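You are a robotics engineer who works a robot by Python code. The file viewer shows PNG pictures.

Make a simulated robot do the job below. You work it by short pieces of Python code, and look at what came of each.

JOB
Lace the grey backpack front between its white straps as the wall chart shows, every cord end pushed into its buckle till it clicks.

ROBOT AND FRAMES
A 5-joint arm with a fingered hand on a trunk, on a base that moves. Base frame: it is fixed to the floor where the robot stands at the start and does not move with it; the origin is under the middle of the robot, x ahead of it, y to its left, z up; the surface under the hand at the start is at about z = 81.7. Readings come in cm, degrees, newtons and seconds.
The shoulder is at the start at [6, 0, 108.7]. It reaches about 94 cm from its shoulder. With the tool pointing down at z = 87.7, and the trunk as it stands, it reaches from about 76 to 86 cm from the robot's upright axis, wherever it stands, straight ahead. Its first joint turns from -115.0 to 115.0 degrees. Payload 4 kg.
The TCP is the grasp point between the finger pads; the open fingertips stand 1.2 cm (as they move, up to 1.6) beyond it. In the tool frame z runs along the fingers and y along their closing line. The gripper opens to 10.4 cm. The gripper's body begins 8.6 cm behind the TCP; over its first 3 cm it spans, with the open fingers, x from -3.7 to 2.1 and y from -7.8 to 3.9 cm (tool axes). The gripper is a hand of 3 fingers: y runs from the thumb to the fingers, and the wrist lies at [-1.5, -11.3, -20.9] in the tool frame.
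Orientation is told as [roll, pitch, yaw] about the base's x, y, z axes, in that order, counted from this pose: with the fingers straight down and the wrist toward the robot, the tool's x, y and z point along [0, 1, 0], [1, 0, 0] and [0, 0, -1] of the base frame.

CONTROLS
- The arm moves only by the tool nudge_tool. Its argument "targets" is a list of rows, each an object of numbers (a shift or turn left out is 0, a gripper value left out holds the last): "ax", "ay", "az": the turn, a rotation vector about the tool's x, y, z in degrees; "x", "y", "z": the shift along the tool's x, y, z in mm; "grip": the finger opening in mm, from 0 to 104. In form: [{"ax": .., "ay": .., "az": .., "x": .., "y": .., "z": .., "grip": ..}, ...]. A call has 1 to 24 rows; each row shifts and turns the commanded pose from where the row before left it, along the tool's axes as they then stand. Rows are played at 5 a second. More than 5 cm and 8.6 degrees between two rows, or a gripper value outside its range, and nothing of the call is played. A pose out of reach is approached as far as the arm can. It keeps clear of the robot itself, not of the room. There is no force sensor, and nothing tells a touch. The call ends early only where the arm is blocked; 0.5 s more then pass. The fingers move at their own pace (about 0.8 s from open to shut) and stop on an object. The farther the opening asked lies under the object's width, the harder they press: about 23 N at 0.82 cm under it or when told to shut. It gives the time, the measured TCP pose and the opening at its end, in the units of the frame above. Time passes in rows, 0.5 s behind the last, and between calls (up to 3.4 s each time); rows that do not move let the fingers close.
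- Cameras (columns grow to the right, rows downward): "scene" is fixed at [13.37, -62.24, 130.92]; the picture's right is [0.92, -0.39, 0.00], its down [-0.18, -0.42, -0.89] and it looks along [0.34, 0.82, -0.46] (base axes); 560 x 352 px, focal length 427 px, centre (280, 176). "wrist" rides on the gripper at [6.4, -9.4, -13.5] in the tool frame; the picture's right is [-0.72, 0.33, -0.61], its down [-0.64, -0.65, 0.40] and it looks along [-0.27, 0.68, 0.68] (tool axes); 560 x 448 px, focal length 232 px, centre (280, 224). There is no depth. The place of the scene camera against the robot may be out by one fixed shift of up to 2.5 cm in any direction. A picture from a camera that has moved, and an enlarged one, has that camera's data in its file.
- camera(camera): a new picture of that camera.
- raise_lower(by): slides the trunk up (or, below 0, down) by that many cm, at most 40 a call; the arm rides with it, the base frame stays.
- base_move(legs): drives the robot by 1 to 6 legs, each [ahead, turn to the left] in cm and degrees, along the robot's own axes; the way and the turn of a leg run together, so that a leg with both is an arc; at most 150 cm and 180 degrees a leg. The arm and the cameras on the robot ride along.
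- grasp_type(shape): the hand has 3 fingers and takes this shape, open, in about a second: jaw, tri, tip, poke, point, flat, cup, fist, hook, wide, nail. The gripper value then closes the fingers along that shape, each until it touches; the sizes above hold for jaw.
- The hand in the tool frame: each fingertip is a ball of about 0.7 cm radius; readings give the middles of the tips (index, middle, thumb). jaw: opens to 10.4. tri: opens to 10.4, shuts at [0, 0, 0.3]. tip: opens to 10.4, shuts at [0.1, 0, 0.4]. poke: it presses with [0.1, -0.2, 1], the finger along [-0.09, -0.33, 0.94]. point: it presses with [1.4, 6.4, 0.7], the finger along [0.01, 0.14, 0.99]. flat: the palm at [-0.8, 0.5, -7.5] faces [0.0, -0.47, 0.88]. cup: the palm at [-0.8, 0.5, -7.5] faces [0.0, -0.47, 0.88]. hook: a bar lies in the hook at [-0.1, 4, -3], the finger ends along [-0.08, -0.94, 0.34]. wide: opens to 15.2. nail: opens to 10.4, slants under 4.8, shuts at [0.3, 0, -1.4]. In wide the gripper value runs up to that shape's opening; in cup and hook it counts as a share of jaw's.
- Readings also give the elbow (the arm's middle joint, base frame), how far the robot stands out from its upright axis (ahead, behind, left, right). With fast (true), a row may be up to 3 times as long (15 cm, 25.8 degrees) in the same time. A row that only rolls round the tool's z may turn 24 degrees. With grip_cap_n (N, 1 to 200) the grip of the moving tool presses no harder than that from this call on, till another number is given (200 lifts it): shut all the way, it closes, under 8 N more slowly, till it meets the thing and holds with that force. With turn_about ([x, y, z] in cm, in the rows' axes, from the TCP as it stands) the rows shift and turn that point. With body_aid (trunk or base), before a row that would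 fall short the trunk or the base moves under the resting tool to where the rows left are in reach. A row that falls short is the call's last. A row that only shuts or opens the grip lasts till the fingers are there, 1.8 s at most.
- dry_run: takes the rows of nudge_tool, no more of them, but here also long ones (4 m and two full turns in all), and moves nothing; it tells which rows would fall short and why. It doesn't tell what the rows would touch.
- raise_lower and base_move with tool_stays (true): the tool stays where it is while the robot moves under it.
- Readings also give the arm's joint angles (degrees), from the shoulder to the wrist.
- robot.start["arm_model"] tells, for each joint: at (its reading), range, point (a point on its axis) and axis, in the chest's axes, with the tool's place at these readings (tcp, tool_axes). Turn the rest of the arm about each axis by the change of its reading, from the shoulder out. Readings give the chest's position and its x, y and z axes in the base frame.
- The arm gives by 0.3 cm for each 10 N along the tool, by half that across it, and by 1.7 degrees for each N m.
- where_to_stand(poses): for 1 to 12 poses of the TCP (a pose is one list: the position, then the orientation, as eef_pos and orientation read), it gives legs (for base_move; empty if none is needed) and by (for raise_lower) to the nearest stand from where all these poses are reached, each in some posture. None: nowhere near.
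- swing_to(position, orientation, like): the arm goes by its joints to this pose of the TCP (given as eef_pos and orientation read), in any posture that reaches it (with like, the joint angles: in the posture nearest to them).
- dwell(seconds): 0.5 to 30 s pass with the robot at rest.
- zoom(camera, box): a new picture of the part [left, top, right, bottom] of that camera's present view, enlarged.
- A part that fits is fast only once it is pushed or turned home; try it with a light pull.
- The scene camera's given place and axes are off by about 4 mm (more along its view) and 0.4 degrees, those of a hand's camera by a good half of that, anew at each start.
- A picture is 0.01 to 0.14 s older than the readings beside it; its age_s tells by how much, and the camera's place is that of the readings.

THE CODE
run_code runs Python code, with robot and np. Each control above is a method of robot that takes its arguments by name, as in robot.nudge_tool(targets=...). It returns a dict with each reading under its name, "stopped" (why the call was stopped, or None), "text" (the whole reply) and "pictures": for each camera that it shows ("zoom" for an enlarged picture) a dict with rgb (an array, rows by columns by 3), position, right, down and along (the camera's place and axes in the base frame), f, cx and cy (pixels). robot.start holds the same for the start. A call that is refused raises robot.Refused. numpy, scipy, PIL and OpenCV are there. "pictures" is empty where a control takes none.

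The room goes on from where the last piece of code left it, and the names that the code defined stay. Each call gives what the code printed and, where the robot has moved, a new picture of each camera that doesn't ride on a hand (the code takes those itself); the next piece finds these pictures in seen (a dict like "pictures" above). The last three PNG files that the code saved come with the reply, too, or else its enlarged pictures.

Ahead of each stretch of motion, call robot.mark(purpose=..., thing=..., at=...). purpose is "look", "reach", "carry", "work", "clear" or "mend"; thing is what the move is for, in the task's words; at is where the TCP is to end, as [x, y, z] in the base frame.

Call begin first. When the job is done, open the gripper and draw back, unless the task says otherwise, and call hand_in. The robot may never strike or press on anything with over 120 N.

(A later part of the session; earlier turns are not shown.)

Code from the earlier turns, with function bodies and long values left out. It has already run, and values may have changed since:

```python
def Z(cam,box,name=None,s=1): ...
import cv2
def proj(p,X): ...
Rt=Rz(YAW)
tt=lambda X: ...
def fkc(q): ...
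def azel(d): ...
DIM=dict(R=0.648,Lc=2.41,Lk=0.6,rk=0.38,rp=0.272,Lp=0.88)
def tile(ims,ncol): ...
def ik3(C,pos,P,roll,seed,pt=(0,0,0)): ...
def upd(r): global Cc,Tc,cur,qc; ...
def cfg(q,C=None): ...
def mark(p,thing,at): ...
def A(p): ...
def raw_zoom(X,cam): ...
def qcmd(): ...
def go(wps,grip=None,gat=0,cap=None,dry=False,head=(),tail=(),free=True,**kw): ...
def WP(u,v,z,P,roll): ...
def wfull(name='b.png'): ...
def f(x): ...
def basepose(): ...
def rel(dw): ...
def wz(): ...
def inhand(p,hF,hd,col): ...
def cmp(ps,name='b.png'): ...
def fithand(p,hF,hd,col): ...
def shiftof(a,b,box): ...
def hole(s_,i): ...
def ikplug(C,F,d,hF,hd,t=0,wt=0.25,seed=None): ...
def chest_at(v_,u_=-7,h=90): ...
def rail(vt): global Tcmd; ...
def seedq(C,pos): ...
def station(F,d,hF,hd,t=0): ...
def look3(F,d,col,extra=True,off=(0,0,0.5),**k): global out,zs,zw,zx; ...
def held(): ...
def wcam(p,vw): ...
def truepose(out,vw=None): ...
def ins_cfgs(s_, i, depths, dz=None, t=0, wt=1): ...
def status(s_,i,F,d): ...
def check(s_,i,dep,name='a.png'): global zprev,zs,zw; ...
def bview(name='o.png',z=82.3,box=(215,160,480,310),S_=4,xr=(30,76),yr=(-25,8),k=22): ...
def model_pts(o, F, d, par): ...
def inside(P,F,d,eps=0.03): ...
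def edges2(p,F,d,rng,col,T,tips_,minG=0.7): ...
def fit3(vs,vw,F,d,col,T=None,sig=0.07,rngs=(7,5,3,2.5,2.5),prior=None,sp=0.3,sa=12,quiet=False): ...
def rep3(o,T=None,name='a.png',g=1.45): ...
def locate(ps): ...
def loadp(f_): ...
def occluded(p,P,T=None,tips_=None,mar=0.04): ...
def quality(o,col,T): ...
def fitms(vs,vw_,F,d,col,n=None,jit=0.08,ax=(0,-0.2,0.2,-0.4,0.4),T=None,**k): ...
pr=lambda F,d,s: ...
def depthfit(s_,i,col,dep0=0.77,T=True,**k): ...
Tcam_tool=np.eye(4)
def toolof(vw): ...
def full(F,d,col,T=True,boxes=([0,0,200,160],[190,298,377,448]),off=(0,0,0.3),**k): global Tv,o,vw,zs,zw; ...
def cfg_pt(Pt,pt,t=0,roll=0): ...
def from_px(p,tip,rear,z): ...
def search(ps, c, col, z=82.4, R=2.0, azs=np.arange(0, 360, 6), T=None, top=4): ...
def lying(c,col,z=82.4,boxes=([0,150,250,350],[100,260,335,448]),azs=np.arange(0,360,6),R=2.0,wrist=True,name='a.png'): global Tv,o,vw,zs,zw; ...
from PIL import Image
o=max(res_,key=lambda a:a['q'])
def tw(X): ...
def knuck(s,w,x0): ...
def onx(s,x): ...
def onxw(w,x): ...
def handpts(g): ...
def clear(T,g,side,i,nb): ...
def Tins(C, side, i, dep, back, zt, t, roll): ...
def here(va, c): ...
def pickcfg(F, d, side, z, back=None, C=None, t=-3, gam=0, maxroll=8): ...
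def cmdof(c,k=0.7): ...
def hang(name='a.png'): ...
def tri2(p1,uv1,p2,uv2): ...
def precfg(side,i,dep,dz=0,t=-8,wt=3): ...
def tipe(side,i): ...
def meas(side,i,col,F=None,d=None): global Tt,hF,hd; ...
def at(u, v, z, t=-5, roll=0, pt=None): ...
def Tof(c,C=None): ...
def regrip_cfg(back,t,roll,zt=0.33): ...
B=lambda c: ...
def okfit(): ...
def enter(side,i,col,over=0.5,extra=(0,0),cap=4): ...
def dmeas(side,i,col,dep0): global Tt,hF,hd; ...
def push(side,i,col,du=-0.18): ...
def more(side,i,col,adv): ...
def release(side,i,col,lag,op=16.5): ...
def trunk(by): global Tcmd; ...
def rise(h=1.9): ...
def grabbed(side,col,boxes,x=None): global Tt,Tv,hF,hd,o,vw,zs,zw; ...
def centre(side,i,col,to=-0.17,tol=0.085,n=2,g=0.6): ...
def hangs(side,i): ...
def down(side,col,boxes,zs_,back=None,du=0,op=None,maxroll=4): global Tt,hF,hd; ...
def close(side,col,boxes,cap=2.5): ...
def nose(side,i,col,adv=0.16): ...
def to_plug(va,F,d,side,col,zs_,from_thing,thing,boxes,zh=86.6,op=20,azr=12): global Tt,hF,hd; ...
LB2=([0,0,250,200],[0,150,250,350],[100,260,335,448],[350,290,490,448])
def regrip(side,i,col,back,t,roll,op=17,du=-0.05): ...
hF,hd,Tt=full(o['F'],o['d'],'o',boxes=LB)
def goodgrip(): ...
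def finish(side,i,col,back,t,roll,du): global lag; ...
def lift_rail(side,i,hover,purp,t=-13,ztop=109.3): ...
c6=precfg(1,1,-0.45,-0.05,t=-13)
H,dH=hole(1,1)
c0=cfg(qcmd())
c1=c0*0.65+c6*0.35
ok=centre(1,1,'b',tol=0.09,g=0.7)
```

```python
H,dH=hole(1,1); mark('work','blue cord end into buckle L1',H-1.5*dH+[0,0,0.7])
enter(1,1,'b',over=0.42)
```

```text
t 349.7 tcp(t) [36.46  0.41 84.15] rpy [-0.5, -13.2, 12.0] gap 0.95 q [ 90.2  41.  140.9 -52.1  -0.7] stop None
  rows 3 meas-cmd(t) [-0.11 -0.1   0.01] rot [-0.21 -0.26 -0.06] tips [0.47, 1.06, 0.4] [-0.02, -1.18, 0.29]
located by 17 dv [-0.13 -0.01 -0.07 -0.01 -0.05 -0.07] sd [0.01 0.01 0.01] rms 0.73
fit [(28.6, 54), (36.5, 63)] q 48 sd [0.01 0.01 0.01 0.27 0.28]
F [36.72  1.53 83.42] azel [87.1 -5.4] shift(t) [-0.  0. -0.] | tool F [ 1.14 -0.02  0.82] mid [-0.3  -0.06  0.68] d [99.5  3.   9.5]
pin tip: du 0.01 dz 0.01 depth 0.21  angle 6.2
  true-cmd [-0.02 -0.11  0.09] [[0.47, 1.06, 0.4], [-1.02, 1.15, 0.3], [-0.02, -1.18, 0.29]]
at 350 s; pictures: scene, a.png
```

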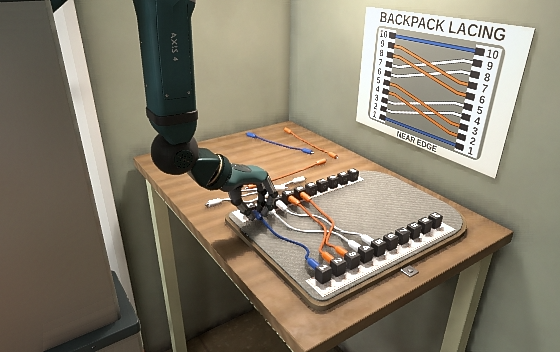

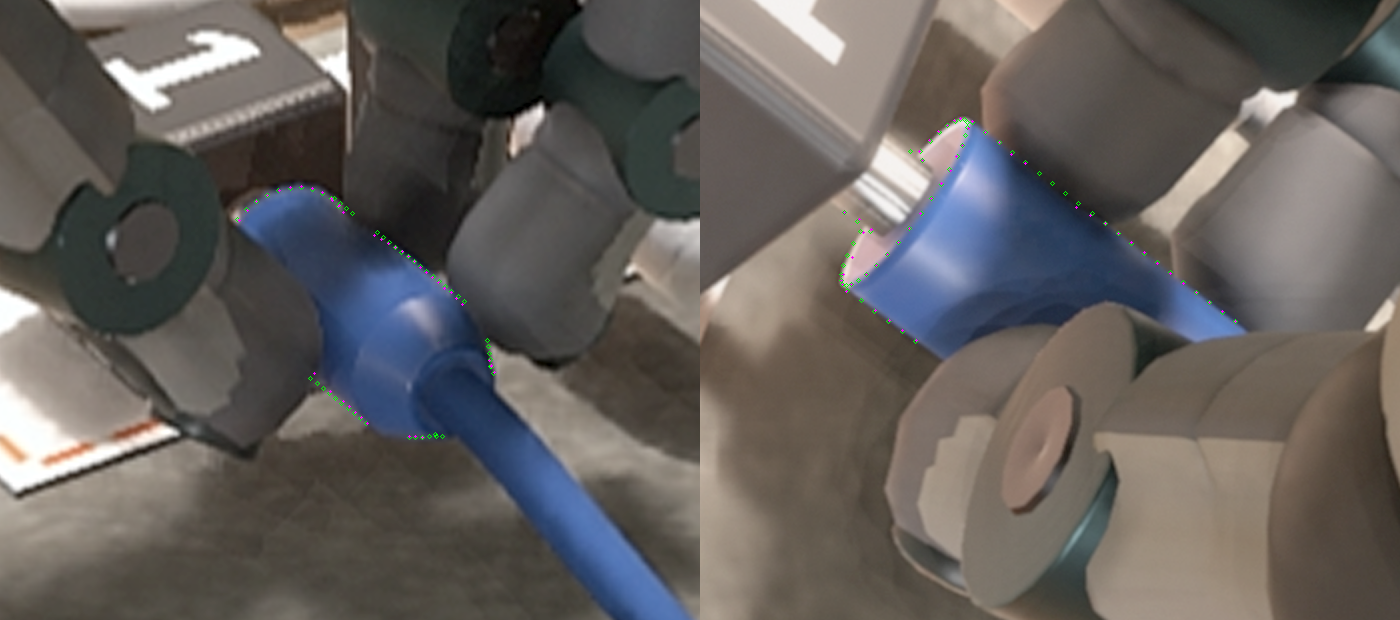

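```python
dep=finish(1,1,'b',1.8,-15,4,-0.18); print(dep)
```

```text
clear {'buckle': 1.34, -1: -0.27, 1: 0.5}
t 351.6 tcp(t) [36.27 -0.08 83.7 ] rpy [3.2, -15.2, 7.3] gap 1.48 q [ 91.3  43.3 141.3 -56.8   3.7] stop None
  rows 4 meas-cmd(t) [-0.28  0.19 -0.07] rot [-0.29 -0.02 -0.25] tips [0.48, 1.51, 0.42] [-0.03, -1.58, 0.28]
located by 14 dv [-0.06  0.08 -0.07  0.02  0.02 -0.17] sd [0.01 0.01 0.01] rms 0.72
fit [(37.2, 79), (49.0, 83)] q 62 sd [0.01 0.01 0.01 0.24 0.22]
F [36.72  1.52 83.39] azel [85.8 -3.2] shift(t) [0.01 0.   0.01] | tool F [ 1.65 -0.    0.55] mid [0.21 0.03 0.4 ] d [99.4 -2.1 10.5]
pin tip: du 0.03 dz 0.02 depth 0.20  angle 5.3
  true-cmd [-0.08  0.14  0.07] [[0.48, 1.51, 0.42], [-1.05, 1.61, 0.48], [-0.03, -1.58, 0.28]]
t 353.1 tcp(t) [36.45 -0.19 83.6 ] rpy [2.9, -15.0, 7.3] gap 0.56 q [ 91.5  43.5 141.3 -56.9   3.6] stop None
  rows 2 meas-cmd(t) [-0.12  0.07 -0.15] rot [-0.09 -0.29 -0.25] tips [0.1, 0.94, 0.37] [-0.24, -1.09, 0.32]
t 354.6 tcp(t) [36.55  0.72 83.66] rpy [3.2, -15.4, 8.6] gap 0.56 q [ 90.1  43.8 141.1 -57.4   3.7] stop None
  rows 6 meas-cmd(t) [-0.   -0.24  0.04] rot [-0.51 -0.08  0.04] tips [0.1, 0.94, 0.37] [-0.3, -1.16, 0.26]
located by 14 dv [ 0.01  0.1  -0.08  0.07 -0.09 -0.08] sd [0.01 0.01 0.01] rms 0.73
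fit [(25.9, 40), (17.6, 33)] q 33 sd [0.01 0.02 0.02 0.42 0.39]
F [36.75  2.15 83.38] azel [85.7 -2.4] shift(t) [0. 0. 0.] | tool F [ 1.42 -0.01  0.41] mid [-0.02 -0.02  0.27] d [99.5  0.5  9.8]
pin tip: du 0.06 dz 0.01 depth 0.83  angle 4.9
  true-cmd [ 0.03 -0.24  0.07] [[0.1, 0.94, 0.37], [-1.16, 1.08, 0.43], [-0.3, -1.16, 0.26]]
0.8306300668792885
at 355 s; pictures: scene, a.png
```

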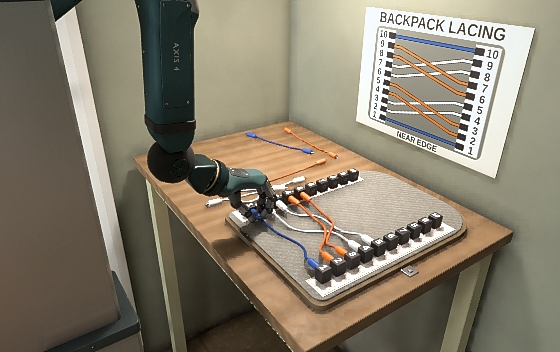

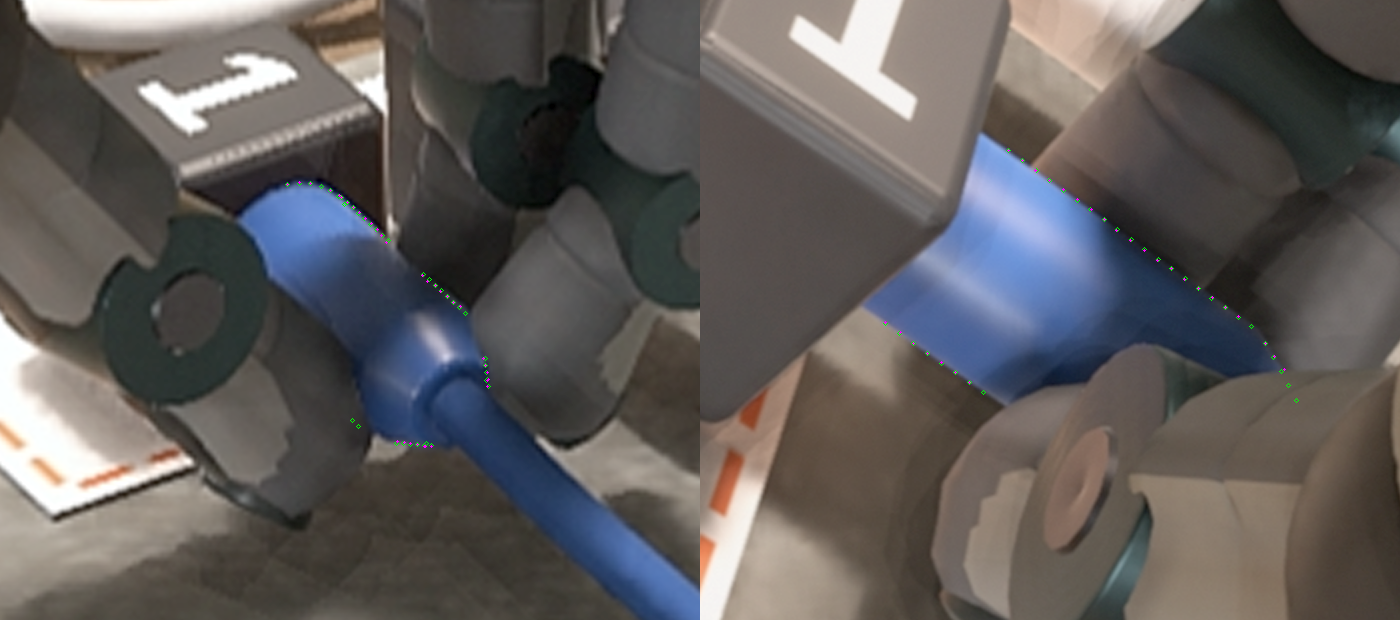

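```python
dep,d,lag=more(1,1,'b',0.15); print(dep,d,lag)
```

```text
t 355.3 tcp(t) [36.67  0.82 83.53] rpy [3.3, -15.4, 8.5] gap 0.56 q [ 89.9  44.  140.7 -57.2   3.8] stop None
  rows 2 meas-cmd(t) [-0.07 -0.3  -0.01] rot [-0.52 -0.04  0.31] tips [0.1, 0.94, 0.37] [-0.39, -1.12, 0.16]
located by 14 dv [-0.14  0.09  0.11 -0.01  0.07  0.03] sd [0.01 0.01 0.01] rms 0.77
fit [(21.6, 44), (17.4, 32)] q 28 sd [0.02 0.02 0.02 0.45 0.45]
F [36.79  2.18 83.35] azel [89.3 -0.8] shift(t) [0. 0. 0.] | tool F [ 1.34 -0.08  0.35] mid [-0.11 -0.02  0.27] d [99.7 -4.7  5.7]
pin tip: du 0.05 dz 0.01 depth 0.86  angle 1.0
  true-cmd [-0.03 -0.29  0.1 ] [[0.1, 0.94, 0.37], [-1.16, 1.08, 0.43], [-0.39, -1.12, 0.16]]
0.8592011941448047 [ 0.01  1.   -0.01] [-0.03 -0.29  0.1 ]
at 355 s; pictures: scene, a.png
```

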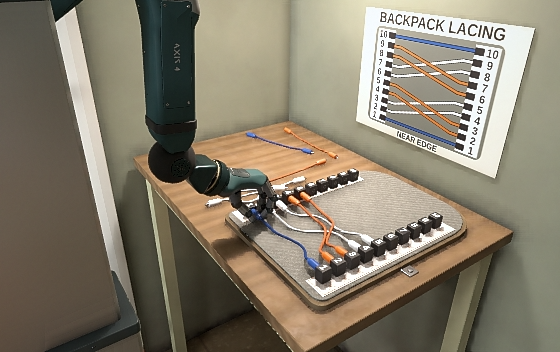

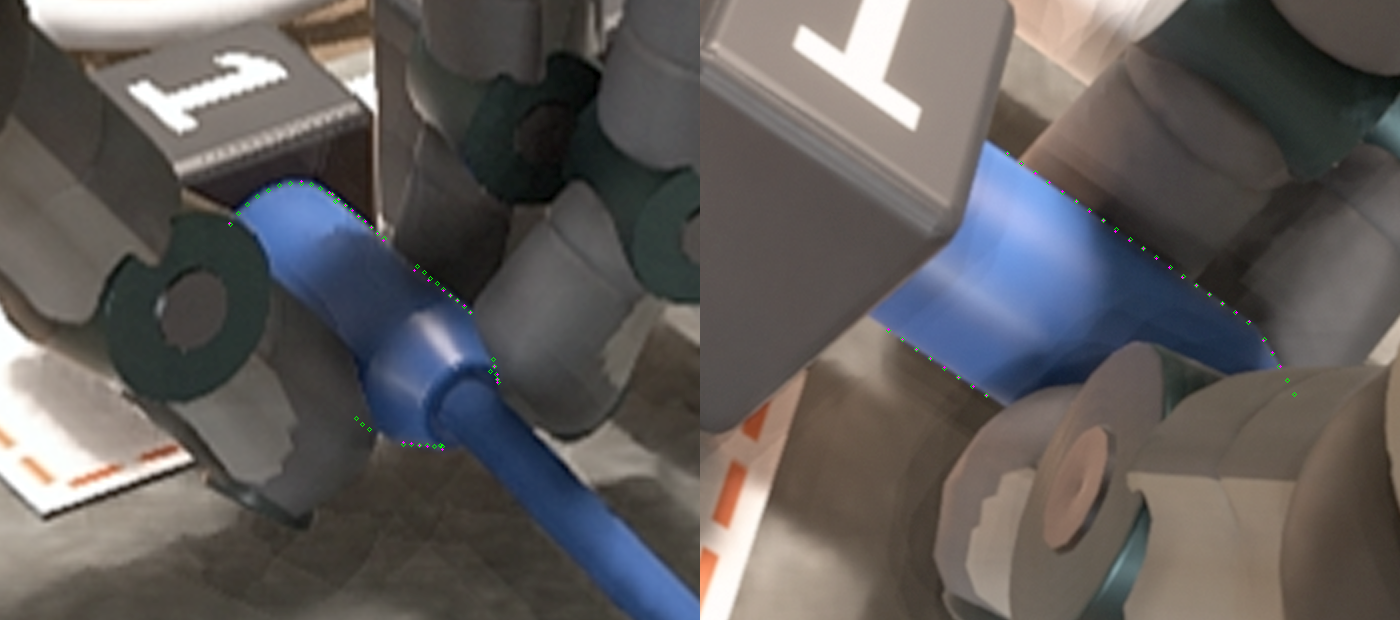

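```python
print(release(1,1,'b',lag)); wfull('b.png')
```

```text
t 357.1 tcp(t) [36.63  0.74 83.58] rpy [3.1, -15.3, 8.5] gap 1.56 q [ 90.2  44.  140.7 -57.1   3.6] stop None
  rows 4 meas-cmd(t) [-0.11  0.02  0.04] rot [-0.4  -0.12 -0.17] tips [0.38, 1.49, 0.37] [-0.07, -1.65, 0.3]
located by 14 dv [-0.05  0.09 -0.03  0.02  0.02 -0.08] sd [0.01 0.01 0.01] rms 0.70
fit [(44.3, 81), (24.2, 38)] q 51 sd [0.01 0.02 0.01 0.34 0.35]
F [36.77  2.19 83.36] azel [89.9 -0.1] shift(t) [0.   0.01 0.  ] | tool F [ 1.45 -0.08  0.26] mid [-0.   -0.01  0.21] d [99.8 -5.3  3.8]
pin tip: du 0.01 dz 0.03 depth 0.87  angle 0.1
  true-cmd [-0.02  0.01  0.02] [[0.38, 1.49, 0.37], [-1.08, 1.52, 0.37], [-0.07, -1.65, 0.3]]
(np.float64(0.8680862476476271), array([ 0.,  1., -0.]), array([-0.02,  0.01,  0.02]))
at 357 s; pictures: scene, a.png, b.png
```

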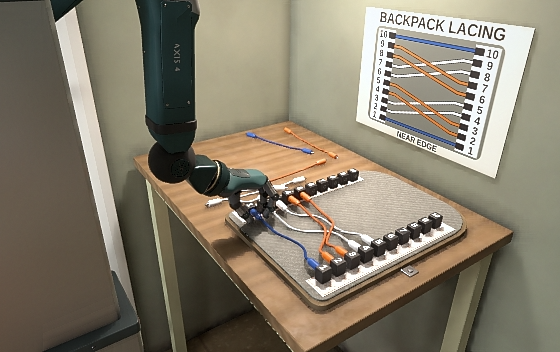

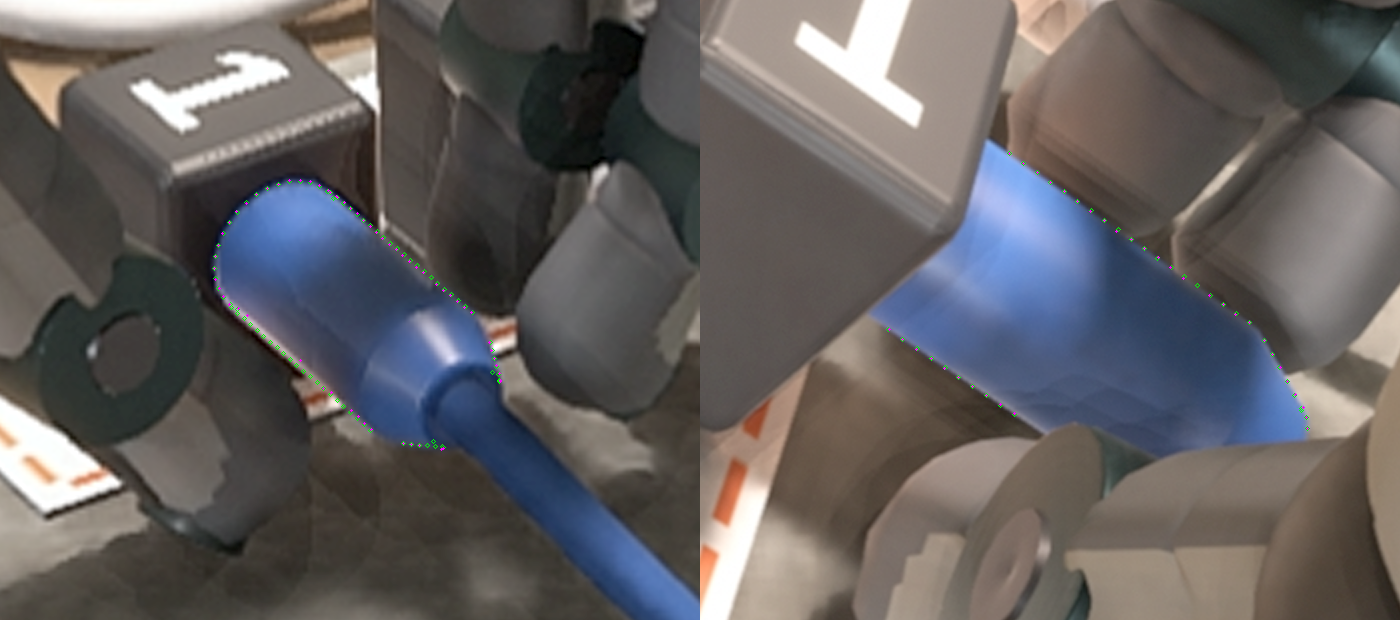

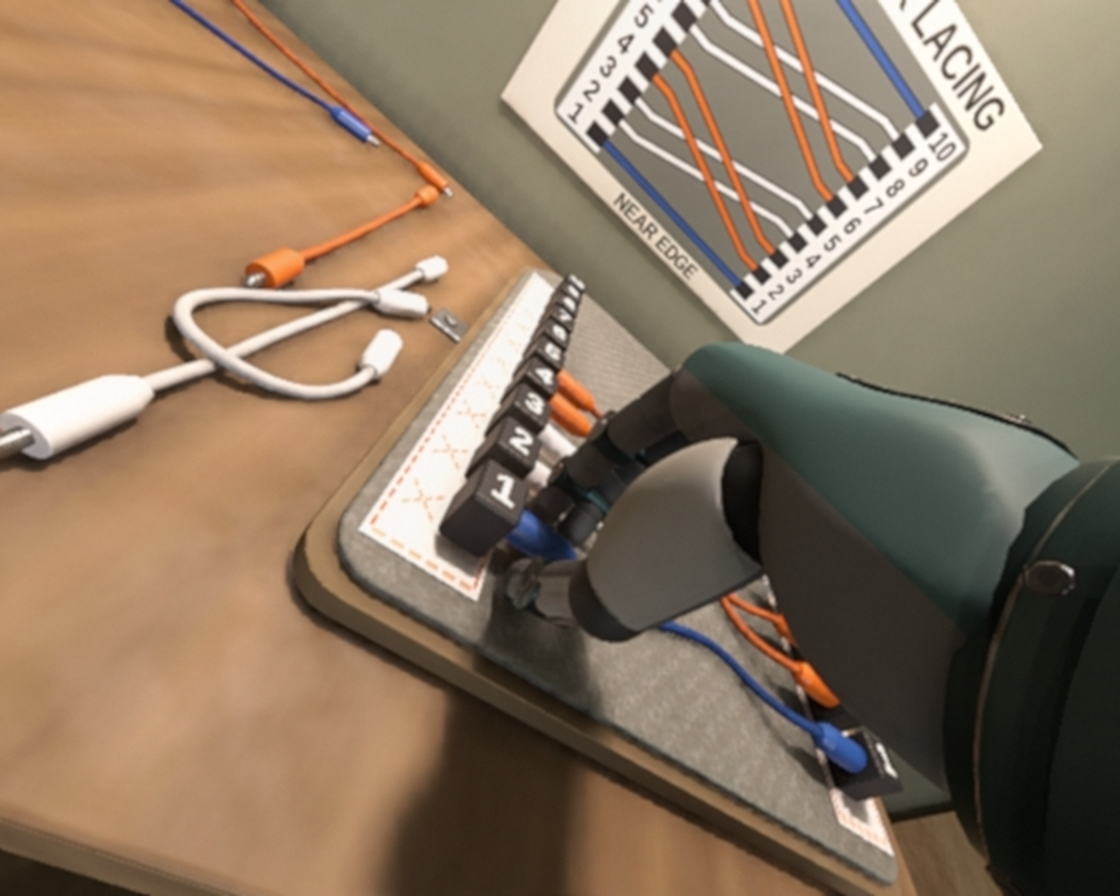

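```python
def camat(c):
    q,e=ik3(Cc,c[:3],c[3],c[4],qc,pt=(0,0,0)); return tt((Cc@fkc(q)@Tcam_tool)[:3,3])
c=WP(44,-4.3,87,132,0)
for k in range(3): c[:3]+=Rt@[0,1.85-camat(c)[1],0]
print(tt(c[:3]),camat(c))
mark('clear','blue cord end in buckle L1',c)
c1=rise(2.3); go([c1,c],step=2.2)
vw=locate([Z('wrist',b) for b in ([0,150,250,350],[100,100,330,290],[0,260,235,448])]); Tv=toolof(vw); print(tt((Tv@Tcam_tool)[:3,3]))
ims=[]
for i in range(1,6):
    z=raw_zoom(hole(1,i)[0],'wrist'); ims.append(z['rgb'])
Image.fromarray(tile(ims,3)).save('a.png'); wfull('b.png')
```

```text
[44.   -6.03 87.  ] [33.06  1.86 98.46]
t 359.2 tcp(t) [43.91 -5.97 86.98] rpy [-0.1, -11.4, 4.4] gap 1.57 q [ 97.4  37.9 128.4 -34.8  -0.2] stop None
  rows 8 meas-cmd(t) [-0.09  0.05 -0.02] rot [-0.41 -0.06 -0.19] tips [0.6, 1.52, 0.39] [-0.05, -1.63, 0.34]
located by 17 dv [-0.12  0.04 -0.06  0.03 -0.    0.  ] sd [0.01 0.01 0.02] rms 0.80
[32.85  1.89 98.45]
at 359 s; pictures: scene, a.png, b.png
```

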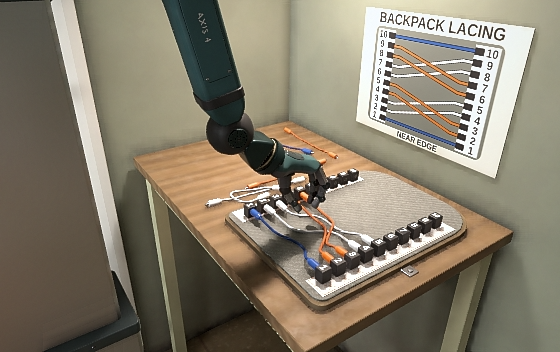

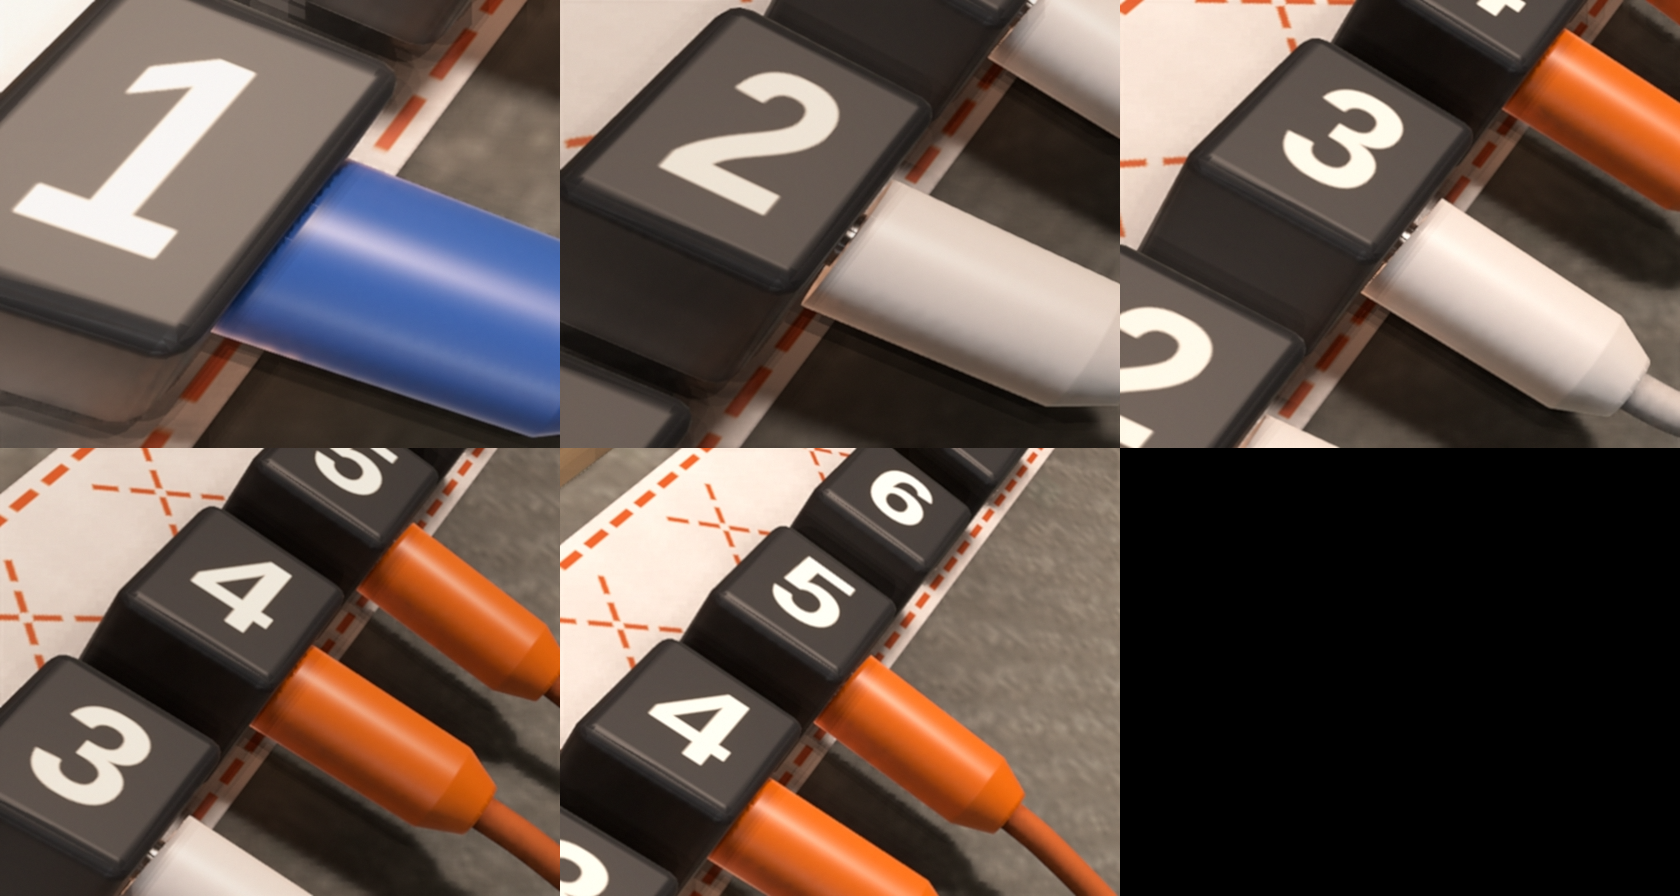

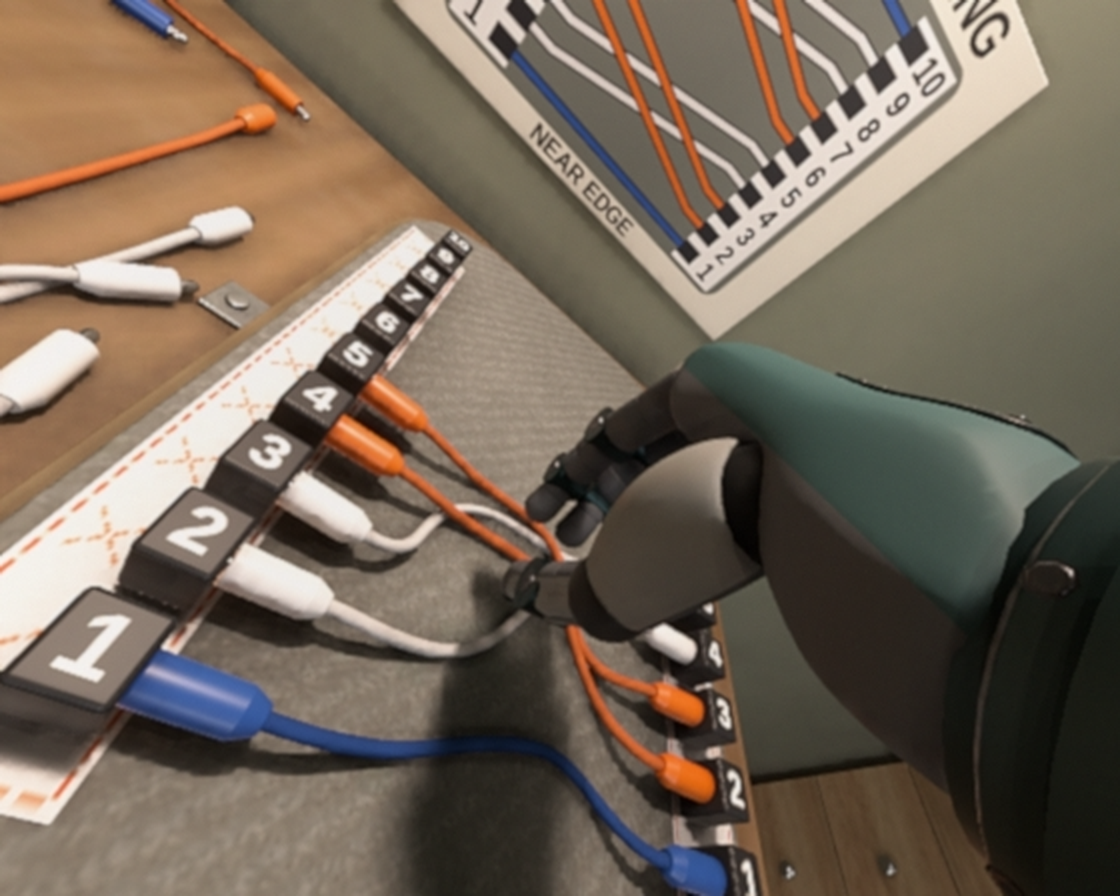

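```python
ims=[]
cols={(1,1):'b',(1,2):'w',(1,3):'w',(1,4):'o',(1,5):'o',(-1,1):'b',(-1,2):'o',(-1,3):'o',(-1,4):'w',(-1,5):'w'}
for i in range(1,6):
    z=raw_zoom(hole(1,i)[0],'wrist'); p=wcam(z,vw); uv=proj(p,hole(1,i)[0]); 
    # straighten: rotate so that +v is to the left
    uv2=proj(p,hole(1,i)[0]+Rt@[0,-1,0]); a=np.degrees(np.arctan2(*(uv2-uv)[::-1])); s=np.linalg.norm(uv2-uv)
    M=cv2.getRotationMatrix2D(tuple(map(float,uv)),a,220/s); M[:,2]+=np.array([150,250])-uv
    im=cv2.warpAffine(z['rgb'],M,(560,500),flags=cv2.INTER_CUBIC); ims.append(im)
Image.fromarray(tile(ims,3)).save('b.png')
```

```text
at 359 s; pictures: b.png
```

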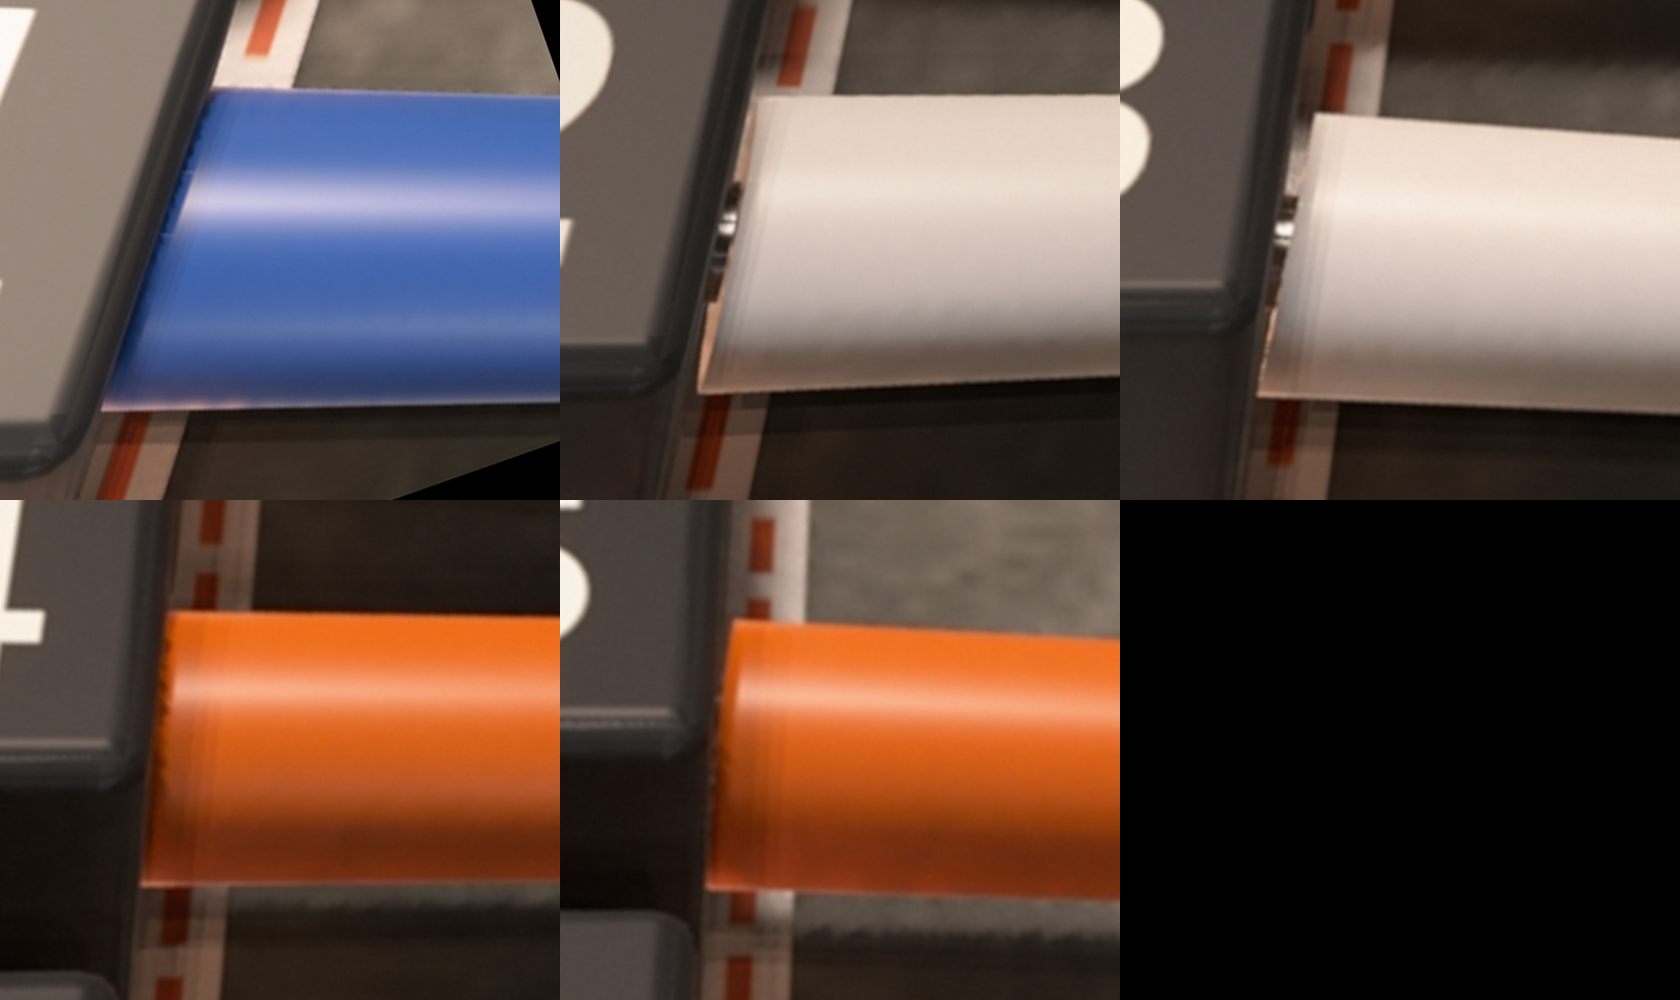

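```python
vw0=vw
def allplugs(keys,vw_,wr=True):
    out={}
    for (s_,i) in keys:
        col=cols[(s_,i)]; H,dH=hole(s_,i); F=H-0.05*dH
        zs_=raw_zoom(F-1.2*dH,'scene'); vv=[wcam(raw_zoom(F-1.5*dH,'wrist'),vw_)] if wr else []
        pr=lambda F,d,s:list((tt(F+DIM['Lp']*d-H)[[0,2]]-[0.02,-0.02])/0.04)
        oo=fitms([A(zs_)],vv,F,dH,col,T=Tv,sig=0.015,prior=pr,ax=(0,-0.1,0.1))
        print((s_,i),col,'depth %.3f'%(tt(oo['F']+DIM['Lp']*oo['d']-H)[1]*s_),np.round(azel(tt(oo['d'])),1)); out[(s_,i)]=oo
    return out
AP=allplugs([(1,1),(1,2),(1,3),(1,4),(1,5),(-1,1),(-1,2),(-1,3)],vw0)
for i in (2,3):
  H,dH=hole(1,i)
  for t in (-11,-9,-7,-5,-3):
    for back in (1.8,2.2):
        q,e=ik3(Cc,H-back*dH,143+t,3,qc,pt=(0,0,0.4)); T=Cc@fkc(q); print(i,t,back,clear(T,0.7+15/20,1,i,(-1,1)),np.round(T[:3,:3].T@dH,2))
```

```text
fit [(39.0, 65), (31.0, 68)] q 50 sd [0.01 0.01 0.01 0.14 0.36]
(1, 1) b depth 0.868 [89.8 -0.5]
fit [(49.1, 81), (48.6, 84)] q 73 sd [0.01 0.01 0.01 0.19 0.34]
(1, 2) w depth 0.812 [92.2  1.4]
fit [(52.1, 81), (56.7, 84)] q 84 sd [0.01 0.01 0.01 0.23 0.3 ]
(1, 3) w depth 0.808 [87.5  2.2]
fit [(7.9, 16), (52.6, 85)] q 45 sd [0.02 0.02 0.02 0.35 0.38]
(1, 4) o depth 0.866 [90.1  0. ]
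fit [(22.3, 49), (47.7, 76)] q 51 sd [0.01 0.02 0.01 0.48 0.44]
(1, 5) o depth 0.846 [87.1  0.9]
fit [(20.5, 47), (35.1, 62)] q 39 sd [0.01 0.01 0.01 0.14 0.23]
(-1, 1) b depth 0.849 [-90.    0.4]
fit [(22.3, 48), (38.8, 79)] q 42 sd [0.01 0.01 0.01 0.17 0.26]
(-1, 2) o depth 0.838 [-90.5   0.5]
fit [(22.8, 47), (38.5, 81)] q 42 sd [0.01 0.01 0.01 0.21 0.28]
(-1, 3) o depth 0.792 [-89.1   3.8]
2 -11 1.8 {'buckle': 0.64, -1: -0.03, 1: 0.34} [ 1.   -0.05  0.03]
2 -11 2.2 {'buckle': 1.06, -1: -0.03, 1: 0.33} [ 1.   -0.06  0.03]
2 -9 1.8 {'buckle': 0.63, -1: 0.02, 1: 0.29} [ 1.   -0.05  0.03]
2 -9 2.2 {'buckle': 1.05, -1: 0.02, 1: 0.28} [ 1.   -0.06  0.03]
2 -7 1.8 {'buckle': 0.63, -1: 0.08, 1: 0.23} [ 1.   -0.05  0.03]
2 -7 2.2 {'buckle': 1.04, -1: 0.08, 1: 0.22} [ 1.   -0.06  0.03]
2 -5 1.8 {'buckle': 0.63, -1: 0.13, 1: 0.16} [ 1.   -0.05  0.03]
2 -5 2.2 {'buckle': 1.04, -1: 0.13, 1: 0.16} [ 1.   -0.06  0.03]
2 -3 1.8 {'buckle': 0.62, -1: 0.17, 1: 0.1} [ 1.   -0.05  0.03]
2 -3 2.2 {'buckle': 1.04, -1: 0.17, 1: 0.1} [ 1.   -0.06  0.03]
3 -11 1.8 {'buckle': 0.64, -1: -0.03, 1: 0.34} [ 1.   -0.05  0.03]
3 -11 2.2 {'buckle': 1.06, -1: -0.03, 1: 0.33} [ 1.   -0.06  0.03]
3 -9 1.8 {'buckle': 0.63, -1: 0.02, 1: 0.29} [ 1.   -0.05  0.03]
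3 -9 2.2 {'buckle': 1.05, -1: 0.02, 1: 0.28} [ 1.   -0.06  0.03]
3 -7 1.8 {'buckle': 0.63, -1: 0.08, 1: 0.23} [ 1.   -0.05  0.03]
3 -7 2.2 {'buckle': 1.04, -1: 0.08, 1: 0.22} [ 1.   -0.06  0.03]
3 -5 1.8 {'buckle': 0.62, -1: 0.13, 1: 0.16} [ 1.   -0.05  0.03]
3 -5 2.2 {'buckle': 1.04, -1: 0.13, 1: 0.16} [ 1.   -0.06  0.03]
3 -3 1.8 {'buckle': 0.62, -1: 0.17, 1: 0.1} [ 1.   -0.05  0.03]
3 -3 2.2 {'buckle': 1.04, -1: 0.17, 1: 0.1} [ 1.   -0.06  0.03]
at 359 s; pictures: 1481_zoom.png, 1482_zoom.png, 1483_zoom.png
```

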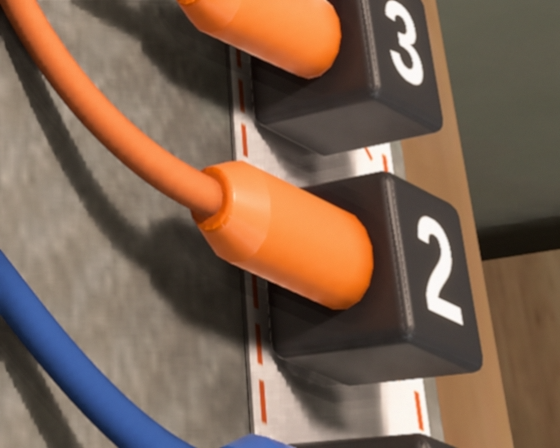

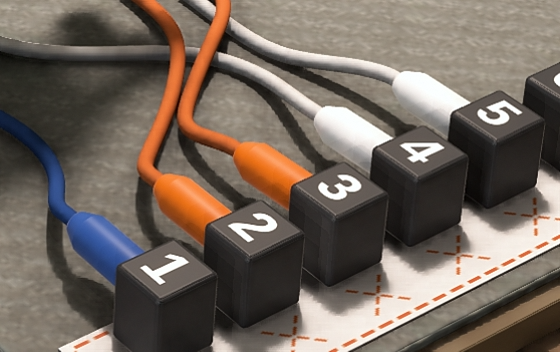

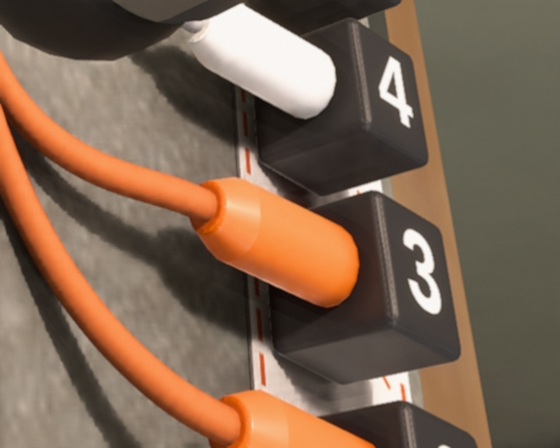

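```python
def gcfg(side,i,back,t,roll,dz=0,gz=0.42,du=0):
    H,dH=hole(side,i); q,e=ik3(Cc,H-back*dH+Rt@[du,0,dz],143+t,roll,qc,pt=(0,0,gz)); return cfg(q)
def over(side,i,col,back,t,roll,op=14.5,pre=(),dz=2.1,purpose='mend'):
    c=gcfg(side,i,back,t,roll,dz); c[:3]-=Rt@[np.tan(np.radians(-t))*dz*0.6,0,0]
    mark(purpose,{'w':'white','o':'orange','b':'blue'}[col]+' cord end in buckle '+'RL'[side>0]+str(i),gcfg(side,i,back,t,roll))
    go(list(pre)+[c],grip=op,step=2.0,free=False); return dmeas(side,i,col,0.8)
def slot(side,i,col,back,t,roll,du=0):
    d=tt(o['d']); c=cmdof(gcfg(side,i,back,t,roll,du=du-d[0]*back),0.8); cm=c.copy(); cm[:3]+=Rt@[-0.03,0,1.0]
    go([cm,c],step=0.7,free=False); return dmeas(side,i,col,0.8)
print(over(1,2,'w',1.85,-8,3))
```

```text
t 360.8 tcp(t) [39.44  0.42 85.81] rpy [2.1, -7.9, 8.8] gap 1.46 q [ 90.6  36.8 134.5 -36.2   2.9] stop None
  rows 6 meas-cmd(t) [-0.28  0.09 -0.03] rot [ 0.05 -0.02 -0.16] tips [0.58, 1.35, 0.39] [-0.05, -1.63, 0.34]
located by 22 dv [-0.04 -0.   -0.02  0.06 -0.14 -0.08] sd [0.   0.01 0.01] rms 0.76
fit [(38.1, 69), (22.3, 38)] q 44 sd [0.02 0.02 0.02 0.52 0.59]
F [40.01  2.11 83.31] azel [92.5  2.1] shift(t) [0. 0. 0.] | tool F [ 1.7  -0.11  2.6 ] mid [0.26 0.02 2.62] d [99.6 -9.1 -1.4]
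pin tip: du 0.02 dz 0.01 depth 0.79  angle 3.3
  true-cmd [-0.04 -0.01 -0.01] [[0.58, 1.35, 0.39], [-1.09, 1.41, 0.33], [-0.05, -1.63, 0.34]]
(np.float64(0.7896844368827759), array([-0.04,  1.  ,  0.04]), array([-0.04, -0.01, -0.01]))
at 361 s; pictures: scene, a.png
```

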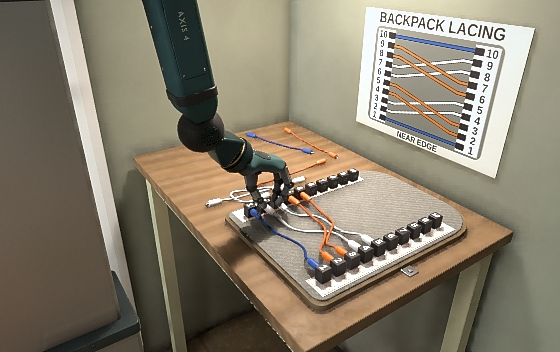

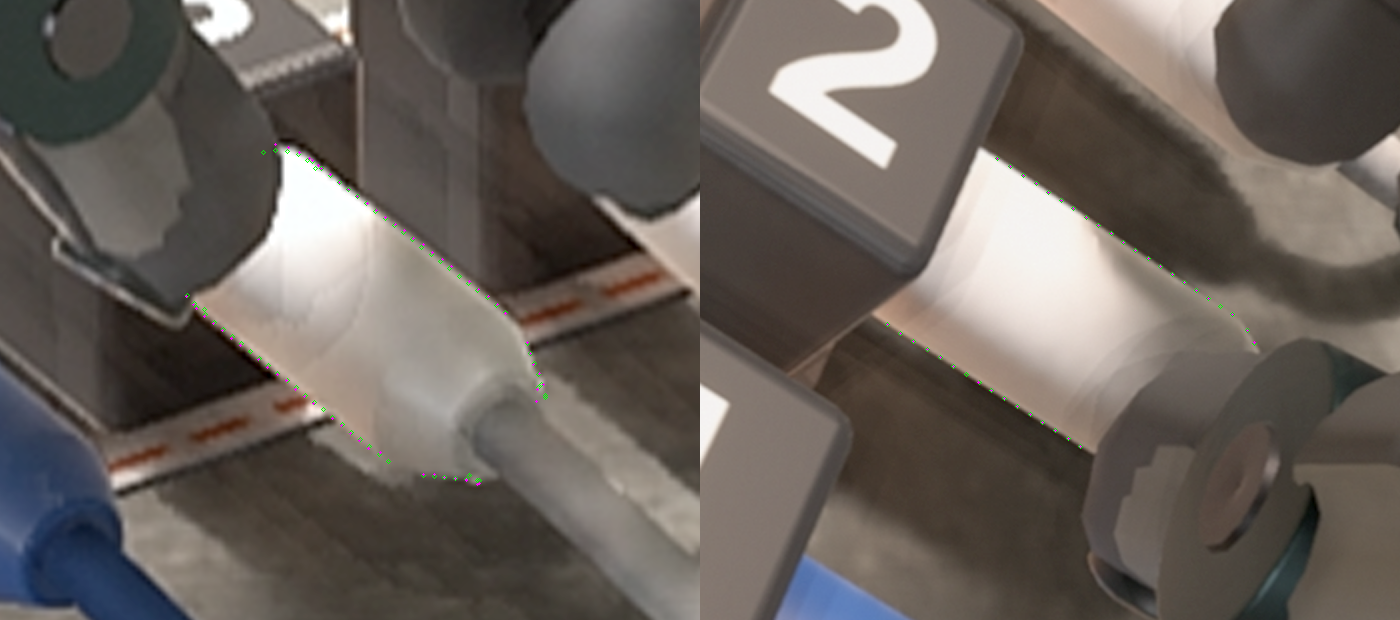

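```python
print(slot(1,2,'w',1.85,-8,3,du=0.07))
```

```text
t 362.1 tcp(t) [40.02  0.35 83.93] rpy [2.1, -7.9, 8.8] gap 1.46 q [ 90.6  40.6 132.7 -38.3   3. ] stop None
  rows 5 meas-cmd(t) [-0.06  0.01  0.18] rot [ 0.05 -0.02 -0.14] tips [0.58, 1.35, 0.39] [-0.05, -1.63, 0.34]
located by 21 dv [ 0.02  0.03  0.01  0.05  0.03 -0.11] sd [0.   0.01 0.01] rms 0.76
fit [(27.1, 59), (27.0, 42)] q 39 sd [0.01 0.02 0.02 0.45 0.49]
F [40.01  2.12 83.32] azel [92.7  2.2] shift(t) [0.01 0.   0.  ] | tool F [ 1.75 -0.22  0.65] mid [ 0.31 -0.08  0.67] d [99.5 -9.4 -1.5]
pin tip: du 0.01 dz 0.03 depth 0.80  angle 3.4
  true-cmd [-0.03  0.    0.18] [[0.58, 1.35, 0.39], [-1.09, 1.41, 0.33], [-0.05, -1.63, 0.34]]
(np.float64(0.803104303194443), array([-0.05,  1.  ,  0.04]), array([-0.03,  0.  ,  0.18]))
at 362 s; pictures: scene, a.png
```

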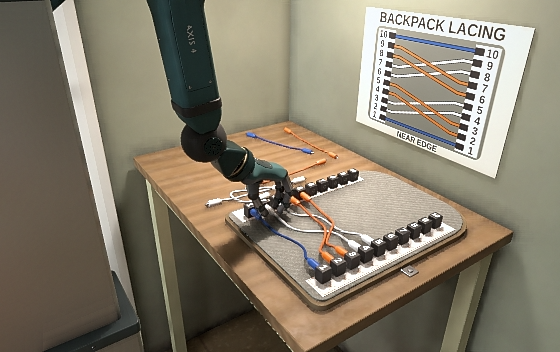

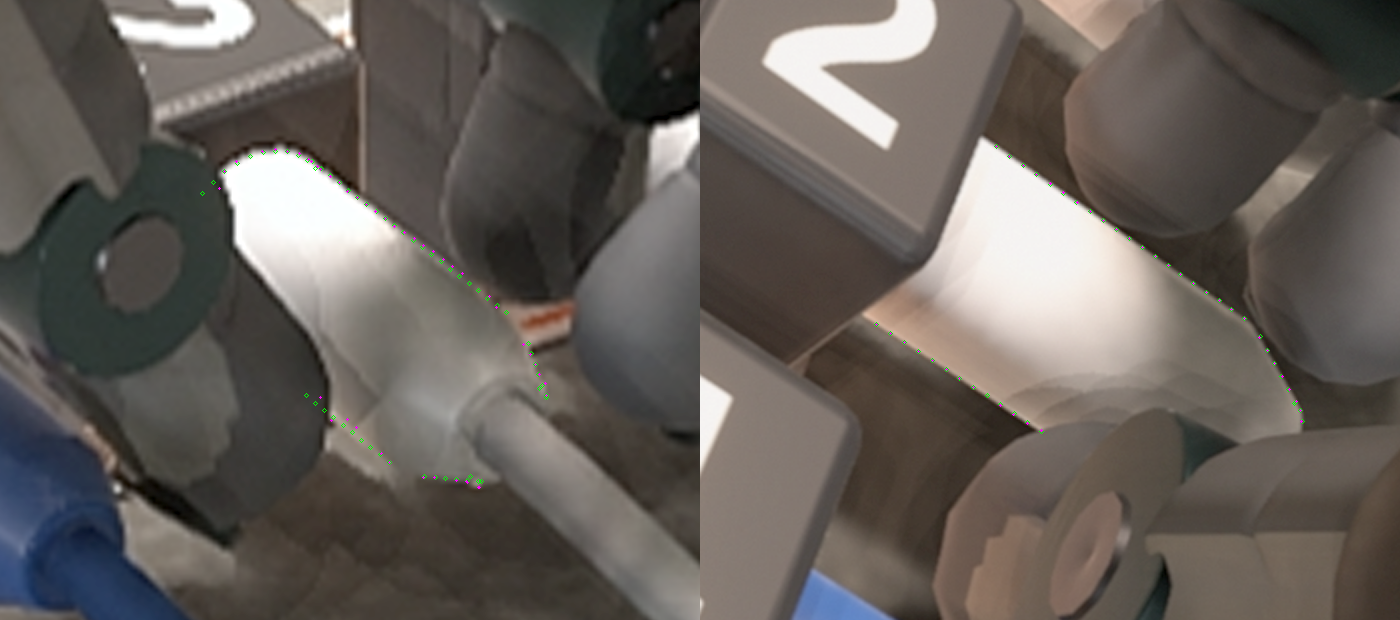

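```python
dep,d,lag=push(1,2,'w',du=-0.05); print(dep,d,lag)
```

```text
t 363.4 tcp(t) [40.09  0.17 83.67] rpy [2.2, -8.0, 8.4] gap 0.47 q [ 90.8  41.  132.5 -38.6   3. ] stop None
  rows 2 meas-cmd(t) [ 0.04 -0.17  0.12] rot [-0.07  0.02  0.25] tips [1.49, 0.83, 0.35] [0.11, -1.18, 0.26]
t 364.5 tcp(t) [40.06  0.29 83.79] rpy [2.2, -8.1, 8.7] gap 0.42 q [ 90.5  41.  132.8 -39.    3. ] stop None
  rows 3 meas-cmd(t) [ 0.15 -0.67  0.15] rot [-0.19 -0.05  0.71] tips [1.4, 0.8, 0.38] [0.02, -1.12, 0.32]
located by 21 dv [-0.01  0.02 -0.04 -0.04 -0.01 -0.09] sd [0.   0.01 0.01] rms 0.82
fit [(20.2, 40), (20.2, 33)] q 29 sd [0.02 0.02 0.02 0.6  0.58]
F [40.03  2.13 83.31] azel [95.  -0.1] shift(t) [ 0. -0.  0.] | tool F [ 1.83 -0.26  0.51] mid [ 0.39 -0.05  0.49] d [ 99. -14.   2.]
pin tip: du -0.00 dz -0.02 depth 0.81  angle 5.0
  true-cmd [ 0.21 -0.69  0.15] [[1.4, 0.8, 0.38], [-1.06, 0.99, 0.34], [0.02, -1.12, 0.32]]
0.8056406059858645 [-0.09  1.   -0.  ] [ 0.21 -0.69  0.15]
at 364 s; pictures: scene, a.png
```

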